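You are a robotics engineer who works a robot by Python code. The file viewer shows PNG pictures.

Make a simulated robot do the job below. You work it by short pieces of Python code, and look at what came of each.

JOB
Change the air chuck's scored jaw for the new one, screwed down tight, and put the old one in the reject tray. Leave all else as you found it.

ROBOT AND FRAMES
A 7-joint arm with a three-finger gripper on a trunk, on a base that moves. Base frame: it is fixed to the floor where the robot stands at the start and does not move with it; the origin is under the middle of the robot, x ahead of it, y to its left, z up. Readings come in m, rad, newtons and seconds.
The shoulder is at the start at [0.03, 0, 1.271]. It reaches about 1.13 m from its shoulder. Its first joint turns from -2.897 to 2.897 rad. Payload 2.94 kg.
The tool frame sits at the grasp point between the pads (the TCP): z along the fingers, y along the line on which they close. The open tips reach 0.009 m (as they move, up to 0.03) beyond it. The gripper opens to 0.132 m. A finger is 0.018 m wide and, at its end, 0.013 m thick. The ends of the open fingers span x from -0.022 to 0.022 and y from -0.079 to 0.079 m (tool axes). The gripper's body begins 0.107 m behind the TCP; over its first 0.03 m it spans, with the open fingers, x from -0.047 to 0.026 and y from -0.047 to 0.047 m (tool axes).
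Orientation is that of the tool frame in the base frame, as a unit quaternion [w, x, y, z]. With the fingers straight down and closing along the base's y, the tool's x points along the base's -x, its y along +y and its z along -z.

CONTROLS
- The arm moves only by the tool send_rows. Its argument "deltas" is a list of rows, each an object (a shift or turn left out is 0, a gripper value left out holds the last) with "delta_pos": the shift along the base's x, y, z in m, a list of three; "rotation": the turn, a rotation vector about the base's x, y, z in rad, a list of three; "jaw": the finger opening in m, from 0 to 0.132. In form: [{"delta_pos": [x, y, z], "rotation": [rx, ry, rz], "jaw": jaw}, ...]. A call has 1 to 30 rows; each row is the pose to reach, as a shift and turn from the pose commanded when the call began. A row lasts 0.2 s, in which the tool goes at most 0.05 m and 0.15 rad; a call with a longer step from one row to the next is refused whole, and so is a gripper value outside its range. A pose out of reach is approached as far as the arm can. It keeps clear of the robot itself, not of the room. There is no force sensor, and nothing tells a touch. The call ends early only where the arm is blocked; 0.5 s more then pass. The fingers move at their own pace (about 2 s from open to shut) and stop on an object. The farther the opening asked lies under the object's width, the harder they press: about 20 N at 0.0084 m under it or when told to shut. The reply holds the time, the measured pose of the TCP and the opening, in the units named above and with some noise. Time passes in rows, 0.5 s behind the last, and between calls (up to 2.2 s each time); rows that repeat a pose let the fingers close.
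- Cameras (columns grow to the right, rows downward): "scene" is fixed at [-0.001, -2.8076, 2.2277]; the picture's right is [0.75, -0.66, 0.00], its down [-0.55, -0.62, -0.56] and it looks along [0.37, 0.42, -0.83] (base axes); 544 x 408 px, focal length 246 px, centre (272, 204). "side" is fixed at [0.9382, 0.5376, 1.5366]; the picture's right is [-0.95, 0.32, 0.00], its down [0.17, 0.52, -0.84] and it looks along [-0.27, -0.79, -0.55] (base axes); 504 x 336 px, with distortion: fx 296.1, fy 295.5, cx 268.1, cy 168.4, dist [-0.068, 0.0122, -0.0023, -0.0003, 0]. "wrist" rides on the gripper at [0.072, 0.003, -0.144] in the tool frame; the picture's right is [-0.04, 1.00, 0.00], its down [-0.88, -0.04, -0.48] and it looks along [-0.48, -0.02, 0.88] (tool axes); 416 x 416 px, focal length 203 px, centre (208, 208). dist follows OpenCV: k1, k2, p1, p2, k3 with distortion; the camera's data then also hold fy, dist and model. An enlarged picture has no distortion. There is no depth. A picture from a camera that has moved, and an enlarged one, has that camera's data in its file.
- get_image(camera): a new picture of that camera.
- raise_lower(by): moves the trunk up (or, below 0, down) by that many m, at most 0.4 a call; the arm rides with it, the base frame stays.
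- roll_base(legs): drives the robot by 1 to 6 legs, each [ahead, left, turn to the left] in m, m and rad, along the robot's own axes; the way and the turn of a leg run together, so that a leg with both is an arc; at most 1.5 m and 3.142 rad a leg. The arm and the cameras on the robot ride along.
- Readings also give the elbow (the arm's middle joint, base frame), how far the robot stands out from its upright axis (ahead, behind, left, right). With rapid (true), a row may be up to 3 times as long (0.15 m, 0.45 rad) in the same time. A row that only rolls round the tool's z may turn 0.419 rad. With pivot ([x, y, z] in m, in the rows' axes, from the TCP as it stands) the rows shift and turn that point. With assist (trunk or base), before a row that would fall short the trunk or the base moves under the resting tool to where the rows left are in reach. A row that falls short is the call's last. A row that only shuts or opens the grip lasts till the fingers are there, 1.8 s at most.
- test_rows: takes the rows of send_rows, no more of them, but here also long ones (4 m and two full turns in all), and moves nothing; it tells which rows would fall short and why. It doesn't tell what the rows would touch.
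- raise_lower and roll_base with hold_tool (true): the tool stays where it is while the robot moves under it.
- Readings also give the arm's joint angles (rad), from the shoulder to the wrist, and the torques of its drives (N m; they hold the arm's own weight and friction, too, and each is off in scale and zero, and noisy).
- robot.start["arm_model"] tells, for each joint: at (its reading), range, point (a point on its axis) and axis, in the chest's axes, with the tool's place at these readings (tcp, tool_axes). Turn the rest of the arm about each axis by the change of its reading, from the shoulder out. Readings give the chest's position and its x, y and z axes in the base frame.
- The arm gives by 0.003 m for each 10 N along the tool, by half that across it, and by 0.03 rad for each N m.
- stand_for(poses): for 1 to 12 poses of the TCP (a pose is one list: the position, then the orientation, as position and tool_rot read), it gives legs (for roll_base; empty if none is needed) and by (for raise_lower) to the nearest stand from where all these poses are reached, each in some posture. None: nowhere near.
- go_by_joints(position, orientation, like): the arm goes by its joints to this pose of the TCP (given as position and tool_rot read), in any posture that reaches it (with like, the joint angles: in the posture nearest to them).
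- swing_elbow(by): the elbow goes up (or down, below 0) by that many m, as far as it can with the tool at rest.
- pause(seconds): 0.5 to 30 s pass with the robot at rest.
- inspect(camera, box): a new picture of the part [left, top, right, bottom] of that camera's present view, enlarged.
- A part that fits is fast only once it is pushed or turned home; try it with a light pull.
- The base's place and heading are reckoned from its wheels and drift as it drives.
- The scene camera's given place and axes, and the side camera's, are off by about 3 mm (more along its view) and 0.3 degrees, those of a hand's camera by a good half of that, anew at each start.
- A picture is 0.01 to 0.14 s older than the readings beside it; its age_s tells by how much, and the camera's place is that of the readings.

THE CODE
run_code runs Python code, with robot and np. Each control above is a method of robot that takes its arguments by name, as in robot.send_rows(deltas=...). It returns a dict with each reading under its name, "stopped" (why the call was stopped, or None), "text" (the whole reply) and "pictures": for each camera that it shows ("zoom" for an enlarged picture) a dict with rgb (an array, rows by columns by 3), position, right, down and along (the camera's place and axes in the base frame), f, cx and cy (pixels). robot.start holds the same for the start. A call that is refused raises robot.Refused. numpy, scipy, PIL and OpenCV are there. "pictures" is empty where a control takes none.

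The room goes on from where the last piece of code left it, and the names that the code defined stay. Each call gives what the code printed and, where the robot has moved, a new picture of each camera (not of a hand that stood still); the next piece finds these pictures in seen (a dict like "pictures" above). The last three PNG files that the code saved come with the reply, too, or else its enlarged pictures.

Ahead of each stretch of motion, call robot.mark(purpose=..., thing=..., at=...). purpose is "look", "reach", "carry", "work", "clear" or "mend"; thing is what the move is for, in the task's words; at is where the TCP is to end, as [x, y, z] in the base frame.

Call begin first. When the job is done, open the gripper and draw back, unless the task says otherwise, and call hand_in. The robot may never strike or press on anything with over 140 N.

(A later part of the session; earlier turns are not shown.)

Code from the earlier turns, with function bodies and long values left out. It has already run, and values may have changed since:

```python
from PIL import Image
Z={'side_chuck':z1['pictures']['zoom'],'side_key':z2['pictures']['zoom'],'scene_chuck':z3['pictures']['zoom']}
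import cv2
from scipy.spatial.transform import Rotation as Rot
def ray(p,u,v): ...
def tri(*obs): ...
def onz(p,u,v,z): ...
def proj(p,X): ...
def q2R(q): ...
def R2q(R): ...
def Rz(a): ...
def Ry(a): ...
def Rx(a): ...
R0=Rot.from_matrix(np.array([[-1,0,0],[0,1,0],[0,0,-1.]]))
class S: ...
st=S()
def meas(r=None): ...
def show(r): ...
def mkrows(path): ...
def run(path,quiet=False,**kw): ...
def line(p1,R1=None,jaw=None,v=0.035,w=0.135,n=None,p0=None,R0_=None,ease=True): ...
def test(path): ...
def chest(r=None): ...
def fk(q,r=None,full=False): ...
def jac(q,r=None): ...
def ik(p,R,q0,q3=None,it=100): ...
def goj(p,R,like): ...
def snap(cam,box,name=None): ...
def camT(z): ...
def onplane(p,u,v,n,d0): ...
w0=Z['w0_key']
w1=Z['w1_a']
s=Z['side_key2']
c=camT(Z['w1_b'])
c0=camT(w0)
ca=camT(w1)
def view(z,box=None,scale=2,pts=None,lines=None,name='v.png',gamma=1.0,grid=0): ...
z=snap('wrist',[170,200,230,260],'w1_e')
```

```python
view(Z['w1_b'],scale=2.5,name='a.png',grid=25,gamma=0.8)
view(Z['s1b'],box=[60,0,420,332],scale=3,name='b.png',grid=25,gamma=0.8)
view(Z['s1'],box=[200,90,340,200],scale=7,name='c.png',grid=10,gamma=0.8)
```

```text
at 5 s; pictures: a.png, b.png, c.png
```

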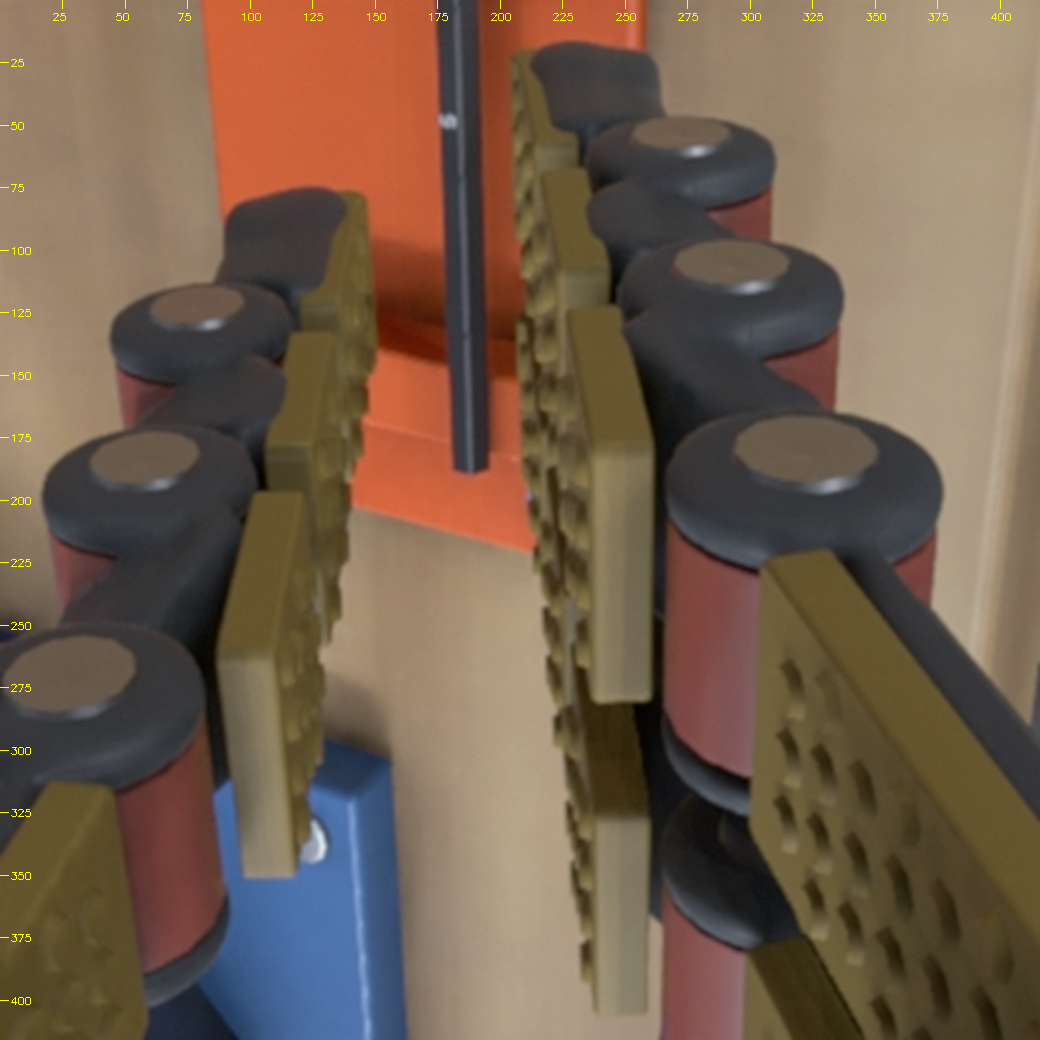

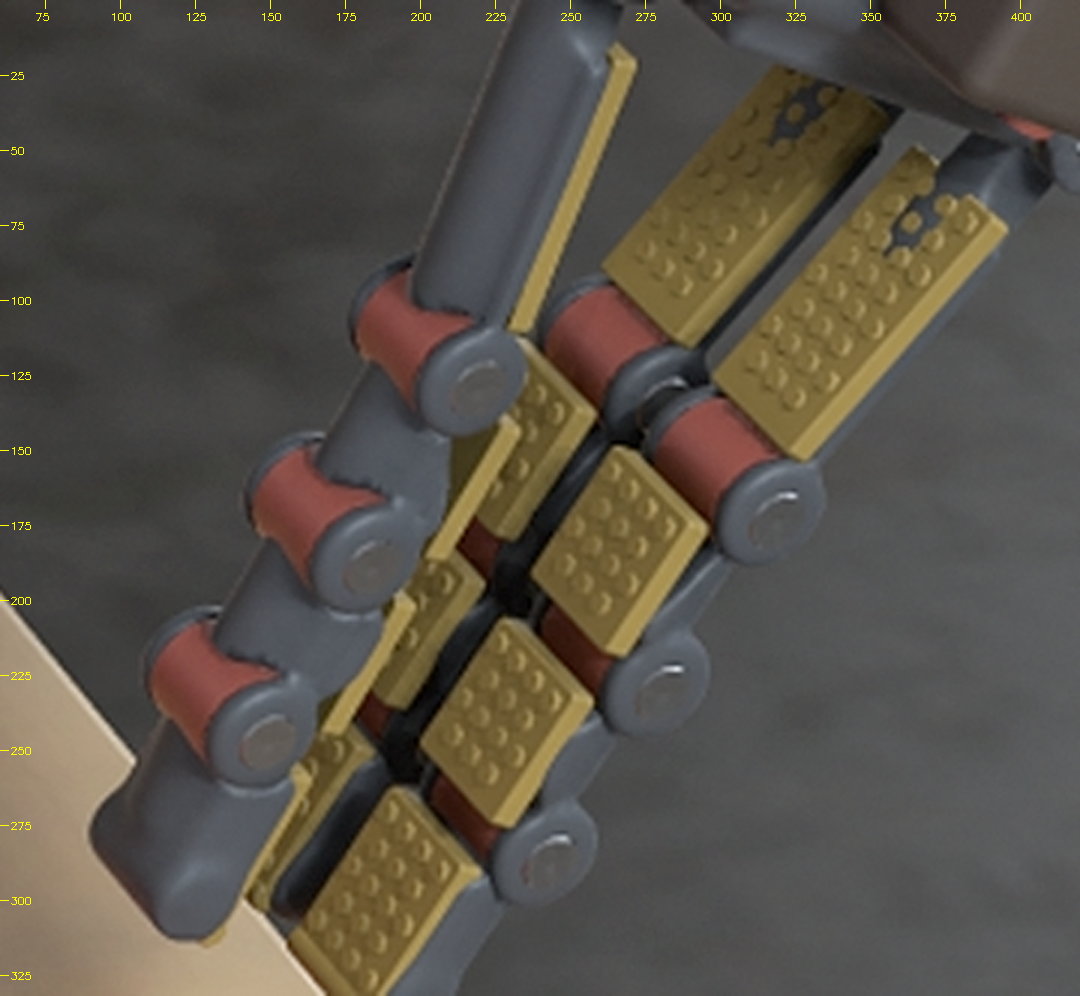

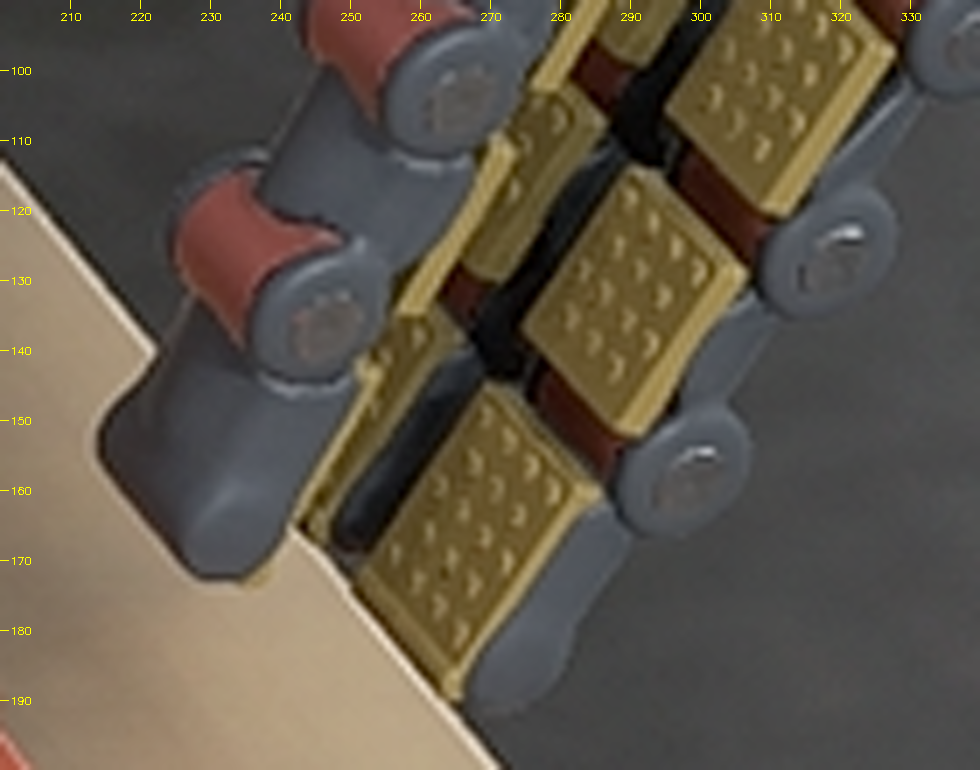

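```python
from scipy.optimize import least_squares
from scipy.sparse import lil_matrix
def camR(z): 
    M=np.array([z['right'],z['down'],z['along']]).T
    return Rot.from_matrix(M)
CT_p=np.array([0.0720,0.0035,-0.1438]);CT_R=Rot.concatenate([camR(camT(Z['w1_a'])),camR(camT(Z['w0_key']))]).mean()
def kind(z):
    if np.allclose(z['position'],[0.9382,0.5376,1.5366],atol=2e-4):return 'side'
    if np.allclose(z['position'],[-0.001,-2.8076,2.2277],atol=2e-4):return 'scene'
    return 'wrist'
def toolpose(z):
    R=camR(z)*CT_R.inv();return np.array(z['position'])-R.apply(CT_p),R
CAL={'side':np.zeros(6),'scene':np.zeros(6),'wrist':np.zeros(6)}
def cal(z,d=None,e=None):
    # corrected camera; d: offset in the camera's own axes, e: offset of the tool pose
    d=CAL[kind(z)] if d is None else d
    R=camR(z);p=np.array(z['position'])+R.apply(d[:3]);R=R*Rot.from_rotvec(d[3:])
    if e is not None:
        tp,_=toolpose(z);E=Rot.from_rotvec(e[3:]);p=tp+e[:3]+E.apply(p-tp);R=E*R
    M=R.as_matrix();c=dict(z);c.update(position=p,right=M[:,0],down=M[:,1],along=M[:,2]);return c
OBS=[]  # (picture, stop, u, v, point, sigma)
def ob(pic,stop,**k):
    for n,uv in k.items():OBS.append((pic,stop,uv[0],uv[1],n,uv[2] if len(uv)>2 else 1.2))
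STOP={0:toolpose(Z['w0_key']),1:toolpose(Z['w1_a'])}
ob('w0_key',0,rivA=(89,93),rivB=(86,177),cornA=(65,72,2),cornB=(63,191,2),short=(123.5,186,2),h1=(173.5,352),h2=(261.5,346),br1=(93,326),br2=(314.5,310),bc1=(128,376,1.5),bc2=(303,366,1.5))
ob('w1_a',1,rivA=(277,96),rivB=(90,95),cornA=(333,40,2),cornB=(58,42,2),short=(77,171,2))
ob('w1_block',1,h1=(149.5,172),h2=(177.5,293.5),br1=(176.5,53),br2=(239,359),bc1=(107,103,1.5),bc2=(163,341,1.5),bc3=(221,353,1.5),bc4=(169,105,2))
ob('w1_d',1,SO=(103,200,1.5),SI=(159,280,1.5),jc=(90,160,1.5))
ob('w1_c',1,longend=(172,379,2),five=(155,124,2))
ob('side_key2',0,rivA=(217,37,2),rivB=(100,68),cornA=(228,21,2),cornB=(64,64,2),short=(128,63,2),longend=(346,213,2),five=(278,116,2),rivC=(378,254),rivD=(255,291))
ob('side_block',0,h1=(218,107),h2=(256,171),br2=(286,261),bc1=(170,84,1.5),bc2=(243,213,1.5),bc3=(308,194,1.5),bc4=(232,70,1.5))
ob('side_bad',0,SO=(173,68),SI=(268,121),jc=(108,96,1.5))
ob('side_chuck',0,RI=(326,109),RO=(373,95),FO=(231,263))
ob('scene_chuck',0,SO=(237,190,2),SI=(207,185,2),RI=(96,198,2),RO=(64,211,2),FO=(158,128,2))
ob('scene_key',0,rivA=(198,251),rivB=(261,225),h1=(339,120),h2=(309,96),br1=(375,168),short=(238,203,2),longend=(123,164,2),cornA=(197,265,2),cornB=(283,228,2))
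A=lambda u,v:(u/2.5,v/2.5,0.8);B=lambda u,v:(60+u/3,v/3,1.0);C_=lambda u,v:(200+u/7,90+v/7,0.8)
ob('w1_b',1,Tp1=A(197,306),Tp2=A(145,458),Tp3=A(69,673),Fp1=A(681,134),Fp2=A(732,262),Fp3=A(806,449),Tptip=A(365,194)[:2]+(1.5,),Fptip=A(513,53)[:2]+(1.5,))
ob('s1b',1,Tm1=B(269,744),Tm2=B(373,567),Tm3=B(479,386),Fm1=B(547,860),Fm2=B(659,690),Fm3=B(774,516))
ob('s1',1,Fmtip=C_(452,701),Tmtip=C_(262,582)[:2]+(2,))
F0=np.array([0.012,0.018,-0.003,0.019,-0.028,0.02,-0.053,0.009,0.007,0.026])
def fpt(n,F):
    sx=1 if n[1]=='p' else -1;sy=-1 if n[0]=='T' else 1;off=0 if n[0]=='T' else 0.013
    if n[2:]=='tip':return np.array([sx*(F[7]+off),sy*F[8],F[9]])
    i=int(n[2]);return np.array([sx*(F[0]+off),sy*F[2*i-1],F[2*i]])
isf=lambda n:n[:2] in('Tp','Tm','Fp','Fm')
PTS={};ST_E={};KP={}
EXTRA=[]
def BA(verbose=True):
    global F0
    names=sorted({o[4] for o in OBS if not isf(o[4])})
    for n in names:
        if n not in PTS:
            os_=[o for o in OBS if o[4]==n]
            if n[0]=='_':
                o=os_[0];tp,tR=STOP[o[1]];PTS[n]=np.array([0.04,0,0.03])
            else:PTS[n]=tri(*[(Z[o[0]],o[2],o[3]) for o in os_])[0] if len(os_)>1 else onz(Z[os_[0][0]],os_[0][2],os_[0][3],0.824)
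    stops=sorted(STOP);cams=['side','scene','wrist']
    x0=np.r_[np.concatenate([CAL[c] for c in cams]),np.concatenate([ST_E.get(s,np.zeros(6)) for s in stops]),F0,np.concatenate([PTS[n] for n in names])]
    P0=np.concatenate([PTS[n] for n in names])
    def unpack(x):
        c={k:x[6*i:6*i+6] for i,k in enumerate(cams)};i0=18
        e={s:x[i0+6*i:i0+6*i+6] for i,s in enumerate(stops)};i0+=6*len(stops)
        F=x[i0:i0+10];i0+=10
        return c,e,F,{n:x[i0+3*i:i0+3*i+3] for i,n in enumerate(names)}
    def res(x,raw=False):
        c,e,F,P=unpack(x);out=[];cc={}
        for pic,s,u,v,n,sg in OBS:
            if (pic,s) not in cc:
                k=kind(Z[pic]);cc[pic,s]=cal(Z[pic],c[k],e[s] if k=='wrist' else None)
            if isf(n) or n[0]=='_':
                tp,tR=STOP[s];X=tp+e[s][:3]+(Rot.from_rotvec(e[s][3:])*tR).apply(fpt(n,F) if isf(n) else P[n])
            else:X=P[n]
            out+=list((proj(cc[pic,s],X)-[u,v])/(1 if raw else sg))
        if raw:return np.array(out).reshape(-1,2)
        for k in('side','scene'):out+=list(c[k]/np.array([.003,.003,.005,.005,.005,.005]))
        out+=list(c['wrist']/np.array([.0018,.0018,.003,.003,.003,.003]))
        for s in stops:out+=list(e[s]/np.array([.0004]*3+[.001]*3))
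        out+=[(F[7]-0.0087)/0.0004,(F[8]-0.0071)/0.0004]
        out+=list((np.concatenate([P[n] for n in names])-P0)/0.05)
        for f in EXTRA:out+=list(np.atleast_1d(f(P)))
        return np.array(out)
    sol=least_squares(res,x0,x_scale=0.001,loss='soft_l1',f_scale=2.0,max_nfev=30)
    c,e,F,P=unpack(sol.x);CAL.update(c);ST_E.update(e);F0=F;PTS.update(P)
    sd=np.sqrt(np.diag(np.linalg.inv(sol.jac.T@sol.jac)));_,_,Fs,Ps=unpack(sd)
    if verbose:
        print('cost',sol.cost,'n',len(OBS))
        for k in c:print(k,c[k]*1000)
        for s in e:print(s,e[s]*1000)
        print('F',F*1000,Fs*1000)
        for n in names:print(n,P[n],(Ps[n]*1000).round(1))
        rr=res(sol.x,True)
        for o,r_ in zip(OBS,rr):
            if np.abs(r_).max()>2*o[5]:print('big',o,r_)
EXTRA+= [lambda P:[(P['rivA'][2]-P[k][2])/0.0003 for k in('rivB','rivC','rivD')],lambda P:[(P['h1'][2]-P[k][2])/0.0003 for k in('h2','bc1','bc2','bc3','bc4')],lambda P:[(P['SO'][2]-P[k][2])/0.0003 for k in('SI','RI','RO','FO')],lambda P:[(P['br1'][2]-P['br2'][2])/0.0003,(P['short'][2]-P['longend'][2])/0.0003,(P['cornA'][2]-P['cornB'][2])/0.0003]]
BA()
```

```text
cost 23.605008733977805 n 81
side [-1.8802 -1.0894  4.6763 -0.3674  7.5932  3.3887]
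scene [-0.2879  0.4164 -0.8873 -2.2516 -2.7543 -2.0448]
wrist [ 0.3197  0.1439 -2.245   1.0773  0.5351 -2.3272]
0 [ 0.0746 -0.0579  0.0353 -0.0293 -0.1586 -0.3297]
1 [-0.0755  0.105  -0.0381 -0.0384  0.0809  0.7328]
F [ 10.2325  19.505   -2.5687  20.1284 -28.5179  20.8149 -54.5678   8.7948   7.2631  25.8779] [0.3215 0.1385 1.5793 0.1324 1.5732 0.1291 1.5668 0.3135 0.2127 1.7268]
FO [0.706  0.1047 0.924 ] [1.2 1.2 1.4]
RI [0.6268 0.0384 0.9239] [1.1 1.1 1.4]
RO [0.6013 0.0376 0.9239] [1.1 1.1 1.4]
SI [0.6976 0.0015 0.924 ] [1.  0.9 1.4]
SO [ 0.7117 -0.0205  0.9239] [1.  0.9 1.4]
bc1 [ 0.6989 -0.2279  0.8464] [1.  0.7 1.5]
bc2 [ 0.6959 -0.1479  0.8464] [1.  0.7 1.5]
bc3 [ 0.6679 -0.1501  0.8462] [1.  0.7 1.5]
bc4 [ 0.6716 -0.2294  0.8462] [1.  0.7 1.5]
br1 [ 0.6868 -0.2409  0.8267] [1.  0.6 1.5]
br2 [ 0.6815 -0.1368  0.8267] [1.  0.7 1.5]
cornA [ 0.5457 -0.2634  0.8233] [0.8 0.5 1.6]
cornB [ 0.6088 -0.2605  0.8234] [0.9 0.6 1.6]
five [ 0.5592 -0.1947  0.8396] [0.9 0.6 1.6]
h1 [ 0.685  -0.2086  0.8463] [0.9 0.6 1.5]
h2 [ 0.683  -0.1686  0.8464] [0.9 0.6 1.5]
jc [ 0.7262 -0.0221  0.918 ] [1.1 0.9 1.4]
longend [ 0.5565 -0.1473  0.8374] [0.9 0.6 1.5]
rivA [ 0.5549 -0.2535  0.8263] [0.8 0.5 1.6]
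rivB [ 0.5991 -0.2512  0.8262] [0.8 0.5 1.6]
rivC [ 0.5499 -0.1375  0.8263] [0.9 0.8 1.6]
rivD [ 0.5936 -0.1349  0.8263] [0.9 0.8 1.6]
short [ 0.5949 -0.238   0.8375] [0.9 0.5 1.5]
big ('s1', 1, 264.57142857142856, 190.14285714285714, 'Fmtip', 0.8) [-2.0567 -1.9723]
at 5 s; pictures: none, as the robot has not moved
```

```python
import inspect as _i
TIPPRIOR=True
_old=fpt
EXTRA.append(lambda P:[0.0])
# prior on the tip's reach: add as pseudo point relation through a wrapper
src_note='tip prior'
def fpt(n,F):
    st.F=F
    return _old(n,F)
EXTRA.append(lambda P:[(st.F[9]-0.028)/0.001])
BA()
s=cal(Z['side_key2']);w1=cal(Z['w1_a'],e=ST_E[1]);wc=cal(Z['w1_c'],e=ST_E[1])
zk=PTS['short'][2];zb=zk-0.0025
print('bar2',[onz(s,u,v,zb) for u,v in[(207,227),(222,250),(379,207),(364,187)]])
print('bar1',[onz(w1,u,v,zb) for u,v in[(53,158),(58,213),(287,228),(285,162)]])
ax=[onz(w1,221.5,240,zk),onz(w1,227,400,zk),onz(wc,160.5,10,zk),onz(wc,171,360,zk),onz(w1,100,172,zk),onz(w1,175,175.5,zk)]
for a in ax:print(a)
ul=ax[3]-ax[0];ul/=np.linalg.norm(ul);us=np.cross(ul,[0,0,1]);print('yaw',np.degrees(np.arctan2(-ul[0],ul[1])))
KC=ax[0]+ul*((ax[4]-ax[0])@ul);print('corner',KC,'short len',(PTS['short']-KC)@us,'long',(PTS['longend']-KC)@ul)
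def keylines(C,ul,us,Ls=0.033,Ll=0.092,r=0.0025,rb=0.007):
    nn=np.cross(us,ul);L=[];rc=r/np.cos(np.pi/6);ends=[[],[]]
    for k in range(6):
        a=np.radians(60*k);ci,cn=rc*np.cos(a),rc*np.sin(a)
        pts=[C+us*Ls+ul*ci+nn*cn]
        for t in np.linspace(0,np.pi/2,6):
            rad=-(ul*np.cos(t)+us*np.sin(t));pts.append(C+(ul+us)*rb+rad*(rb-ci)+nn*cn)
        pts.append(C+ul*Ll+us*ci+nn*cn);L.append(pts);ends[0].append(pts[0]);ends[1].append(pts[-1])
    return L+[e+[e[0]] for e in ends]
L=keylines(KC,ul,us,Ls=(PTS['short']-KC)@us,Ll=(PTS['longend']-KC)@ul)
view(w1,box=[40,130,300,416],scale=3.5,lines=L,name='a.png',gamma=0.6);view(s,box=[100,10,400,250],scale=3,lines=L,name='b.png',gamma=0.7)
```

```text
cost 23.98539048473943 n 81
side [-2.2907 -0.7922  5.0433 -1.0748  7.5335  3.4416]
scene [-0.1413  0.6528 -0.9371 -2.3404 -2.4613 -2.1965]
wrist [ 0.3129 -0.4926 -1.3057  0.595   0.5864 -1.9204]
0 [ 0.1541 -0.0654  0.0778 -0.0216 -0.3097 -0.3868]
1 [-0.1714  0.1166 -0.0706 -0.09    0.1191  0.7248]
F [ 10.2351  19.522   -1.352   20.149  -27.3027  20.8403 -53.3582   8.7099   7.2785  27.4309] [0.3221 0.1375 1.0603 0.1312 1.0525 0.127  1.0483 0.3047 0.2128 0.903 ]
FO [0.7065 0.1047 0.923 ] [1.1 1.2 1.1]
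RI [0.6272 0.0384 0.9229] [1.  1.1 1.1]
RO [0.6017 0.0376 0.9229] [1.  1.1 1.1]
SI [0.6981 0.0015 0.923 ] [0.9 0.9 1. ]
SO [ 0.7122 -0.0205  0.923 ] [0.9 0.9 1. ]
bc1 [ 0.6995 -0.2278  0.8453] [0.9 0.7 1.1]
bc2 [ 0.6964 -0.1478  0.8453] [0.9 0.7 1.1]
bc3 [ 0.6684 -0.15    0.8451] [0.9 0.7 1.1]
bc4 [ 0.6721 -0.2293  0.8451] [0.9 0.7 1.1]
br1 [ 0.6873 -0.2408  0.8256] [0.9 0.6 1.1]
br2 [ 0.682  -0.1367  0.8256] [0.8 0.7 1.1]
cornA [ 0.5462 -0.2633  0.8222] [0.7 0.5 1.2]
cornB [ 0.6093 -0.2604  0.8222] [0.8 0.6 1.2]
five [ 0.5597 -0.1946  0.8384] [0.7 0.5 1.2]
h1 [ 0.6856 -0.2085  0.8453] [0.8 0.6 1.1]
h2 [ 0.6836 -0.1685  0.8453] [0.8 0.6 1.1]
jc [ 0.7267 -0.0221  0.917 ] [1.  0.9 1.1]
longend [ 0.557  -0.1472  0.8363] [0.7 0.6 1.1]
rivA [ 0.5554 -0.2534  0.8251] [0.6 0.5 1.1]
rivB [ 0.5996 -0.2511  0.8251] [0.7 0.5 1.1]
rivC [ 0.5503 -0.1375  0.8251] [0.8 0.8 1.2]
rivD [ 0.5941 -0.1348  0.8251] [0.8 0.8 1.2]
short [ 0.5954 -0.2379  0.8364] [0.7 0.5 1.1]
big ('s1', 1, 264.57142857142856, 190.14285714285714, 'Fmtip', 0.8) [-2.3638 -1.6792]
bar2 [array([ 0.6008, -0.158 ,  0.8339]), array([ 0.6006, -0.1468,  0.8339]), array([ 0.5453, -0.1487,  0.8339]), array([ 0.5457, -0.1588,  0.8339])]
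bar1 [array([ 0.6035, -0.2394,  0.8339]), array([ 0.6031, -0.2283,  0.8339]), array([ 0.5478, -0.2313,  0.8339]), array([ 0.5488, -0.2432,  0.8339])]
[ 0.5609 -0.228   0.8364]
[ 0.5591 -0.1951  0.8364]
[ 0.56   -0.2123  0.8364]
[ 0.557  -0.1511  0.8364]
[ 0.5897 -0.2381  0.8364]
[ 0.5716 -0.2391  0.8364]
yaw 2.92913662428293
corner [ 0.5615 -0.2396  0.8364] short len 0.033953475897991206 long 0.09246396450687103
at 5 s; pictures: a.png, b.png
```

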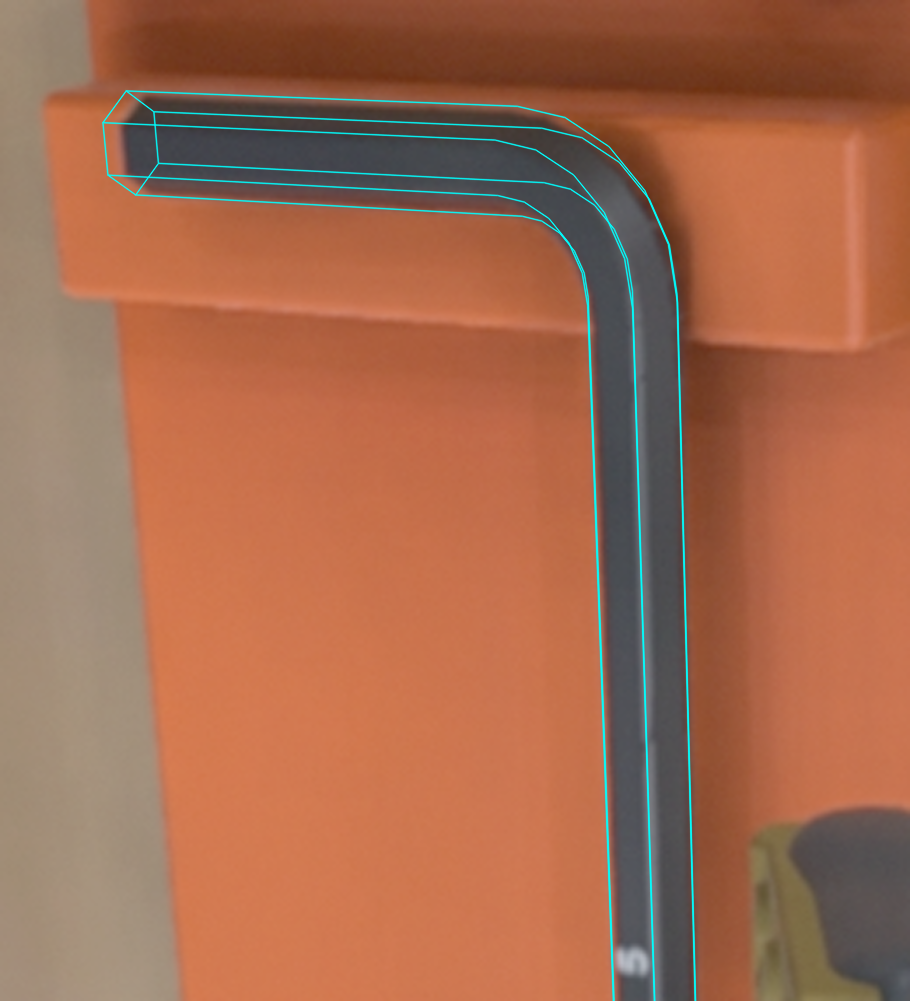

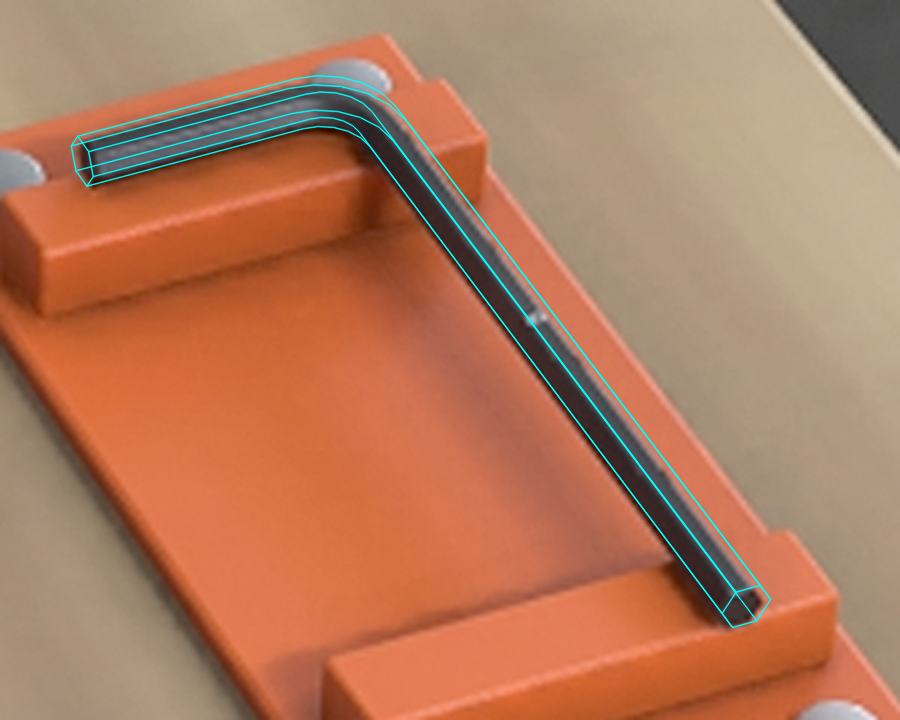

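```python
kyaw=2.9
Rpick=Rz(kyaw)*Ry(-30)*Rz(90)*R0;zt=Rpick.as_matrix()[:,2]
KC=np.array([0.5613,-0.2394,0.8361]);ul=Rz(kyaw).apply([0,1,0]);us=Rz(kyaw).apply([1,0,0])
KG=KC+0.052*ul
Ppick=KG-0.0214*zt
robot.mark(purpose='reach',thing='hex key',at=list(map(float,Ppick)))
P=line(Ppick-0.018*zt,Rpick,jaw=0.0105,n=3,ease=False);P+=line(Ppick,Rpick,jaw=0.0105,n=4,p0=P[-1][0],R0_=Rpick)
r=run(P)
z=snap('wrist',[165,110,255,230],'w2_a');z2=snap('side',[278,185,330,228],'s2')
tp,tR=toolpose(z);print('cam-based tcp',tp,st.R.inv().apply(tp-st.p)*1000,(tR*st.R.inv()).as_rotvec()*1000)
view(cal(z),scale=2.5,lines=keylines(KC,ul,us),name='a.png',gamma=0.7,grid=25);view(cal(z2),scale=2,name='b.png',gamma=0.8)
```

```text
t 6.9 stop None p [ 0.5487 -0.1879  0.8553] dp(mm) [0.7171 0.1079 0.6671] dR(mrad) [1.3686 4.5234 3.935 ] gap 0.0107
   q [0.471, 0.567, 0.709, 1.77, -0.621, -0.445, -1.463] tau [-1.53, -25.1, -17.06, -5.19, -0.12, -1.27, -0.11]
cam-based tcp [ 0.548  -0.1889  0.8546] [0.8435 0.0571 0.0615] [1.321  2.3202 2.6446]
at 7 s; pictures: scene, wrist, side, a.png, b.png
```

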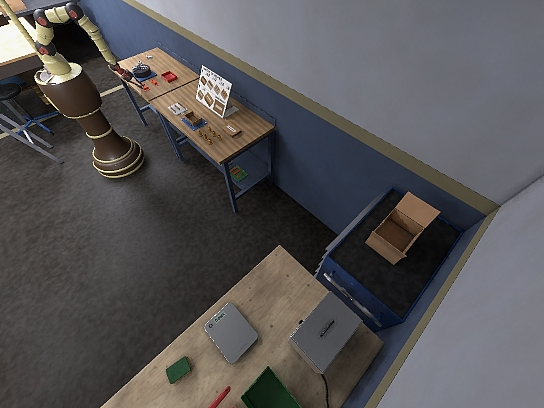

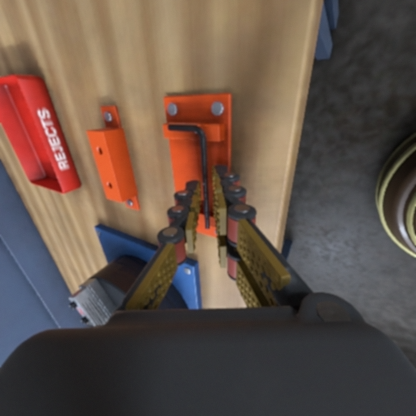

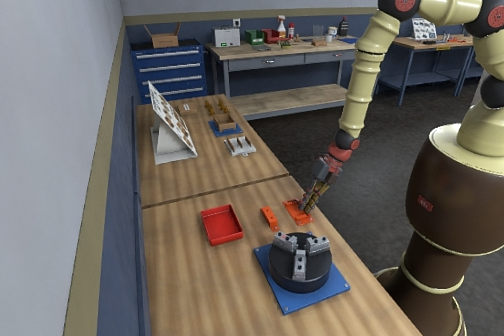

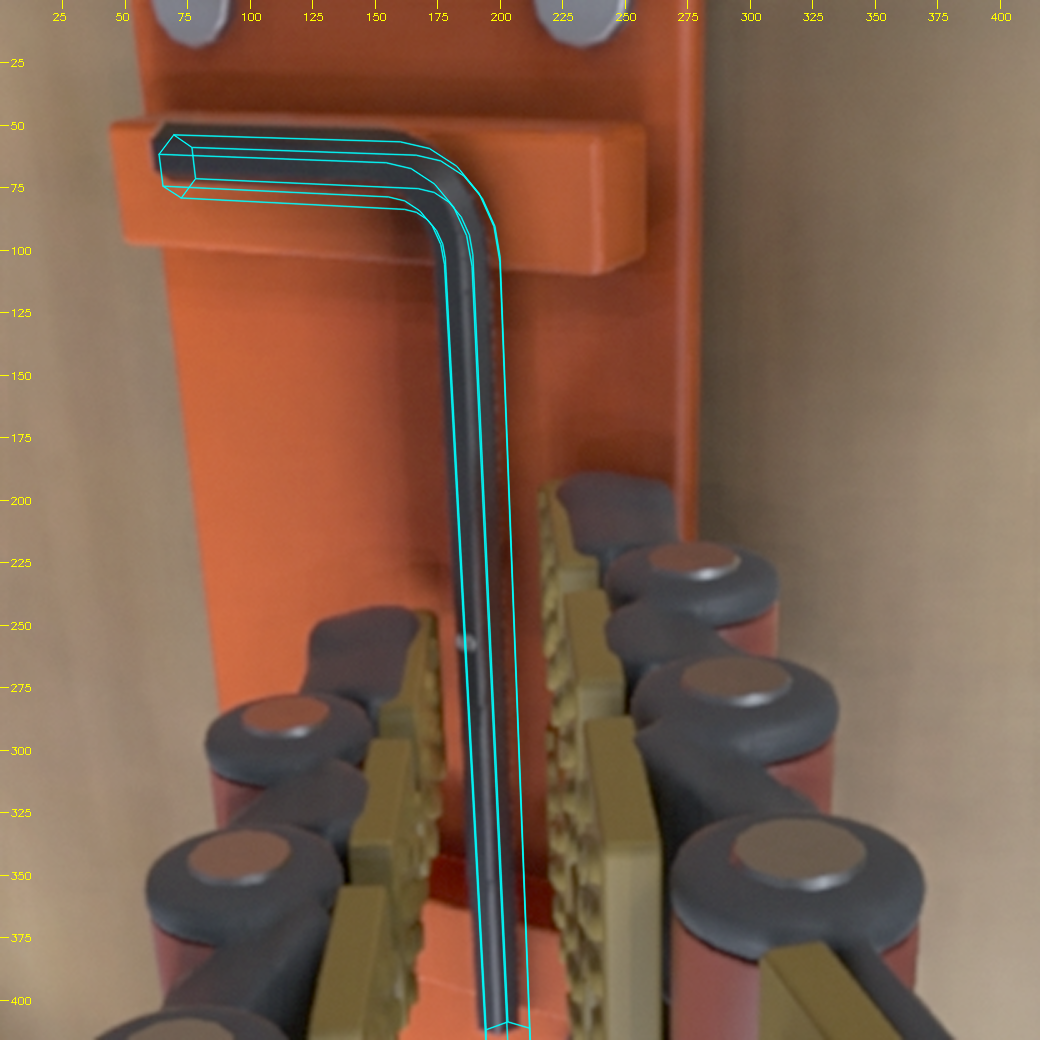

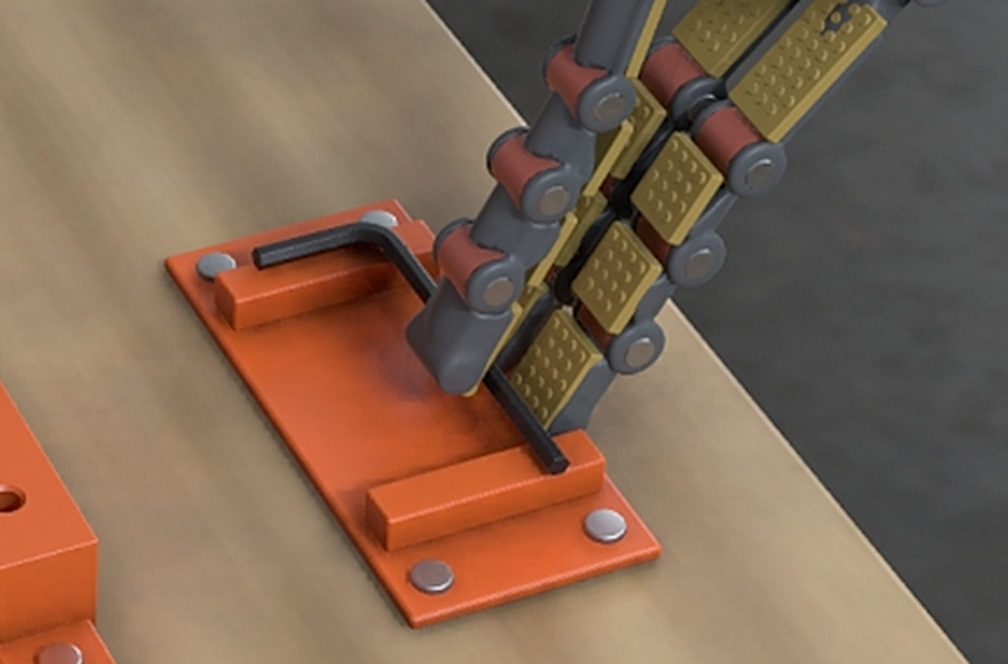

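```python
z=snap('wrist',[160,88,240,168],'w2_b');z=snap('wrist',[75,100,185,215],'w2_c');z=snap('wrist',[60,260,130,330],'w2_d')
```

```text
at 7 s; pictures: 039_zoom.png, 040_zoom.png, 041_zoom.png
```

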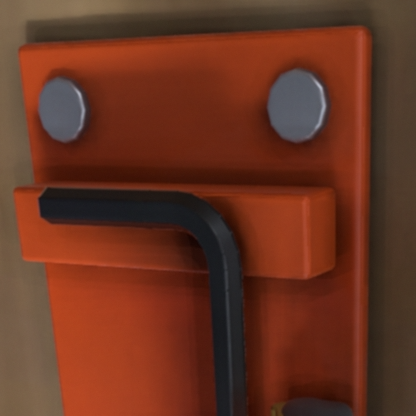

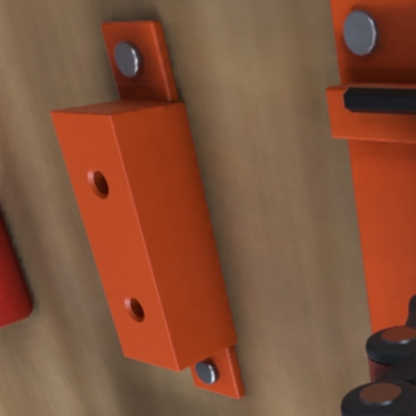

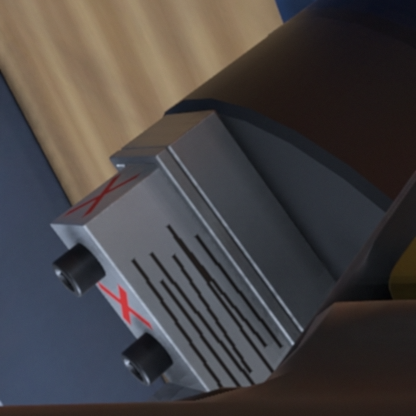

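```python
GAP={0:0.132,1:0.0138};PRI={}
def addstop(s,z,cmd=True):
    STOP[s]=toolpose(z);GAP[s]=z['gap'];tp,tR=STOP[s];mp,mR=z['tcp']
    PRI[s]=[(np.zeros(6),np.array([.0006]*3+[.002]*3)),(np.r_[mp-tp,(mR*tR.inv()).as_rotvec()],np.array([.0006]*3+[.002]*3))]
    if cmd:PRI[s].append((np.r_[st.p-tp,(st.R*tR.inv()).as_rotvec()],np.array([.0008]*3+[.003]*3)))
Z['w0_key']['gap']=0.132;addstop(0,Z['w0_key'],False);addstop(1,Z['w1_a'],False);addstop(2,Z['w2_a'])
def zlink(g): return np.sqrt(0.064**2-(g/2+0.0139-0.032)**2)
def fpt(n,F,g=0.0138):
    X=_old(n,F);X[1]+=np.sign(X[1])*(g-0.0138)/2;X[2]+=zlink(g)-zlink(0.0138);return X
def BA(verbose=True,only=None):
    global F0
    names=sorted({o[4] for o in OBS if not isf(o[4])})
    for n in names:
        if n not in PTS:
            os_=[o for o in OBS if o[4]==n]
            if n[0]=='_':PTS[n]=np.array([0.05,0,0.03])
            else:PTS[n]=tri(*[(cal(Z[o[0]]),o[2],o[3]) for o in os_])[0] if len(os_)>1 else onz(Z[os_[0][0]],os_[0][2],os_[0][3],0.9)
    stops=sorted(STOP);cams=['side','scene','wrist']
    P0=np.concatenate([PTS[n] for n in names])
    x0=np.r_[np.concatenate([CAL[c] for c in cams]),np.concatenate([ST_E.get(s,np.zeros(6)) for s in stops]),F0,P0]
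    pre={}
    for o in OBS:
        if o[0] not in pre:
            z=Z[o[0]];pre[o[0]]=(kind(z),camR(z).as_matrix(),np.array(z['position']),z['f'],z['cx'],z['cy'])
    SM={s:STOP[s][1].as_matrix() for s in stops}
    rod=lambda v:cv2.Rodrigues(np.array(v))[0]
    def unpack(x):
        c={k:x[6*i:6*i+6] for i,k in enumerate(cams)};i0=18
        e={s:x[i0+6*i:i0+6*i+6] for i,s in enumerate(stops)};i0+=6*len(stops)
        F=x[i0:i0+10];i0+=10
        return c,e,F,{n:x[i0+3*i:i0+3*i+3] for i,n in enumerate(names)}
    def res(x,raw=False):
        c,e,F,P=unpack(x);out=[];cc={};CR={k:rod(c[k][3:]) for k in c};ER={s:rod(e[s][3:]) for s in e}
        for pic,s,u,v,n,sg in OBS:
            k,M,p,f,cx,cy=pre[pic]
            if (pic,s) not in cc:
                p2=p+M@c[k][:3];M2=M@CR[k]
                if k=='wrist':p2=STOP[s][0]+e[s][:3]+ER[s]@(p2-STOP[s][0]);M2=ER[s]@M2
                cc[pic,s]=(p2,M2)
            p2,M2=cc[pic,s]
            if isf(n) or n[0]=='_':X=STOP[s][0]+e[s][:3]+ER[s]@SM[s]@(fpt(n,F,GAP[s]) if isf(n) else P[n])
            else:X=P[n]
            y=(X-p2)@M2;w_=1 if raw else sg
            out+=[(cx+f*y[0]/y[2]-u)/w_,(cy+f*y[1]/y[2]-v)/w_]
        if raw:return np.array(out).reshape(-1,2)
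        for k in('side','scene'):out+=list(c[k]/np.array([.003,.003,.005,.005,.005,.005]))
        out+=list(c['wrist']/np.array([.0018,.0018,.003,.003,.003,.003]))
        for s in stops:
            for m,sg in PRI[s]:out+=list((e[s]-m)/sg)
        out+=[(F[7]-0.0087)/0.0004,(F[8]-0.0071)/0.0004,(F[9]-0.028)/0.001]
        out+=list((np.concatenate([P[n] for n in names])-P0)/0.05)
        for f in EXTRA:out+=list(np.atleast_1d(f(P)))
        return np.array(out)
    sol=least_squares(res,x0,x_scale=0.001,loss='soft_l1',f_scale=2.0,max_nfev=25)
    c,e,F,P=unpack(sol.x);CAL.update(c);ST_E.update(e);F0=F;PTS.update(P)
    sd=np.sqrt(np.diag(np.linalg.inv(sol.jac.T@sol.jac)));_,_,Fs,Ps=unpack(sd)
    if verbose:
        print('cost',sol.cost,'n',len(OBS))
        for k in c:print(k,c[k]*1000)
        for s in stops[-3:]:print(s,e[s]*1000)
        print('F',F*1000)
        for n in names:
            if only is None or n in only:print(n,P[n],(Ps[n]*1000).round(1))
        rr=res(sol.x,True)
        for o,r_ in zip(OBS,rr):
            if np.abs(r_).max()>2.2*o[5]:print('big',o,r_)
EXTRA[:]=EXTRA[:4]
def truetool(s):
    e=ST_E[s];return STOP[s][0]+e[:3],Rot.from_rotvec(e[3:])*STOP[s][1]
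ob('w2_b',2,rivA=(297,105),rivB=(61.5,108.5),cornA=(368,27,2),cornB=(19,45,2),short=(46,205,2))
ob('w2_c',2,h1=(97.5,183.5),h2=(134,308.5),br1=(125.5,59),br2=(205.5,372),bc1=(51,112,1.5),bc2=(125,357,1.5),bc3=(178,371,1.5),bc4=(111,115,2))
ob('w2_d',2,SO=(66,280,1.5),SI=(134,368,1.5),jc=(50,225,1.5))
ob('w2_a',2,Tp1=A(285,714),Tp2=A(239,855),Fp1=A(694,559),Fp2=A(736,680),Fp3=A(800,849),five=A(465,643)[:2]+(1.5,),longend=A(500,1022)[:2]+(2,))
H=lambda u,v,s=0.8:(u/2,v/2,s)
ob('s2',2,Tm1=H(499,290),Tm2=H(552,202),Tm3=H(609,108),Fm1=H(639,351),Fm2=H(700,262),Fm3=H(760,171),rivB=H(217,265),rivC=H(604,525),rivD=H(432,576),longend=H(559,464,1.5),short=H(258,258,1.5))
BA(only=['short','longend','five','SO','SI','cornA','h1','h2'])
tp,tR=truetool(2);print(tp,st.p,(tR*st.R.inv()).as_rotvec()*1000)
for n in('short','longend','five'):print(n,tR.inv().apply(PTS[n]-tp)*1000)
print(fpt('Fptip',F0,0.005),fpt('Fptip',F0,0.0107))
```

```text
cost 41.588692045897815 n 115
side [-1.3645 -1.088   3.8744 -0.8476  6.0429  4.8606]
scene [ 0.2656  1.1329 -1.4296 -1.8745 -2.0141 -2.6991]
wrist [ 0.3246 -0.4628 -1.5473  0.6974  0.4741 -1.7719]
0 [ 0.6338 -0.5742 -0.0914  0.7027 -0.9086 -0.6406]
1 [ 0.3278 -0.2457 -0.0237 -0.1363 -1.0447  1.248 ]
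2 [-0.263   0.779   0.4797 -0.2763  1.3135 -0.255 ]
F [ 10.2787  19.5407  -1.5576  20.1723 -27.501   20.8541 -53.5392   8.7304   7.2856  27.4222]
SI [0.6986 0.0014 0.9233] [0.8 0.8 0.9]
SO [ 0.7127 -0.0204  0.9233] [0.8 0.8 0.9]
cornA [ 0.5466 -0.2638  0.8224] [0.6 0.4 1.1]
five [ 0.5603 -0.195   0.8386] [0.7 0.5 1.1]
h1 [ 0.6863 -0.209   0.8455] [0.7 0.5 1. ]
h2 [ 0.6843 -0.169   0.8456] [0.7 0.5 1. ]
longend [ 0.5576 -0.1477  0.8364] [0.6 0.5 1. ]
short [ 0.5958 -0.2383  0.8365] [0.7 0.4 1. ]
big ('s1', 1, 264.57142857142856, 190.14285714285714, 'Fmtip', 0.8) [-2.3194 -1.5879]
[ 0.5477 -0.1881  0.855 ] [ 0.548  -0.188   0.8546] [1.0468 3.6339 2.3884]
short [ 52.7593 -30.1394  38.5283]
longend [-39.7248  -1.1374  22.1447]
five [ 7.597  -2.4208 20.2861]
[0.0217 0.0029 0.0265] [0.0217 0.0057 0.0271]
at 7 s; pictures: none, as the robot has not moved
```

```python
yt=Rpick.as_matrix()[:,1]
p=st.p-0.0007*yt
r=run([(p,Rpick,0.0)]*4)
robot.mark(purpose='carry',thing='hex key',at=[0.69,-0.07,0.99])
r=run(line(p+[0,0,0.05],Rpick,n=5))
z=snap('wrist',[155,105,245,225],'w3_a');z2=snap('side',[278,175,330,218],'s3')
view(z,scale=2.5,name='a.png',gamma=0.7,grid=25);view(z2,scale=2,name='b.png',gamma=0.8)
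def topview(z,c,zz,half=0.012,res=0.00006,gamma=0.6,e=None):
    z=cal(z,e=e);n=int(2*half/res);g=(np.arange(n)+0.5)*res-half
    X=np.stack([c[0]+g[None,:]+0*g[:,None],c[1]-g[:,None]+0*g[None,:],np.full((n,n),zz)],-1)-z['position']
    d=X@z['along'];u=z['cx']+z['f']*(X@z['right'])/d-0.5;v=z['cy']+z['f']*(X@z['down'])/d-0.5
    im=cv2.remap(z['rgb'],u.astype(np.float32),v.astype(np.float32),cv2.INTER_CUBIC)
    return (255*(im/255.)**gamma).astype(np.uint8)
Z['side_bad2']=snap('side',[276,230,292,241])
ims=[topview(Z[k],PTS[n],PTS[n][2],half=0.008,res=0.00004,gamma=0.5) for k in('side_bad','side_bad2') for n in('SO','SI')]
Image.fromarray(np.vstack([np.hstack(ims[:2]),np.hstack(ims[2:])])).save('c.png')
```

```text
t 8.5 stop None p [ 0.5507 -0.1868  0.8547] dp(mm) [ 2.1117  1.1773 -0.2829] dR(mrad) [1.7448 4.1699 2.6065] gap 0.0051
   q [0.469, 0.569, 0.707, 1.768, -0.625, -0.442, -1.457] tau [-0.36, -26.94, -17.15, -4.82, -0.07, -1.38, -0.11]
t 10.0 stop None p [ 0.5491 -0.1882  0.9044] dp(mm) [ 0.5117 -0.2227 -0.5829] dR(mrad) [-0.3877  5.4835  4.9823] gap 0.0051
   q [0.471, 0.476, 0.651, 1.859, -0.709, -0.396, -1.368] tau [-0.16, -26.03, -17.66, -5.57, 0.05, -1.43, -0.15]
at 10 s; pictures: scene, wrist, side, a.png, b.png, c.png
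```

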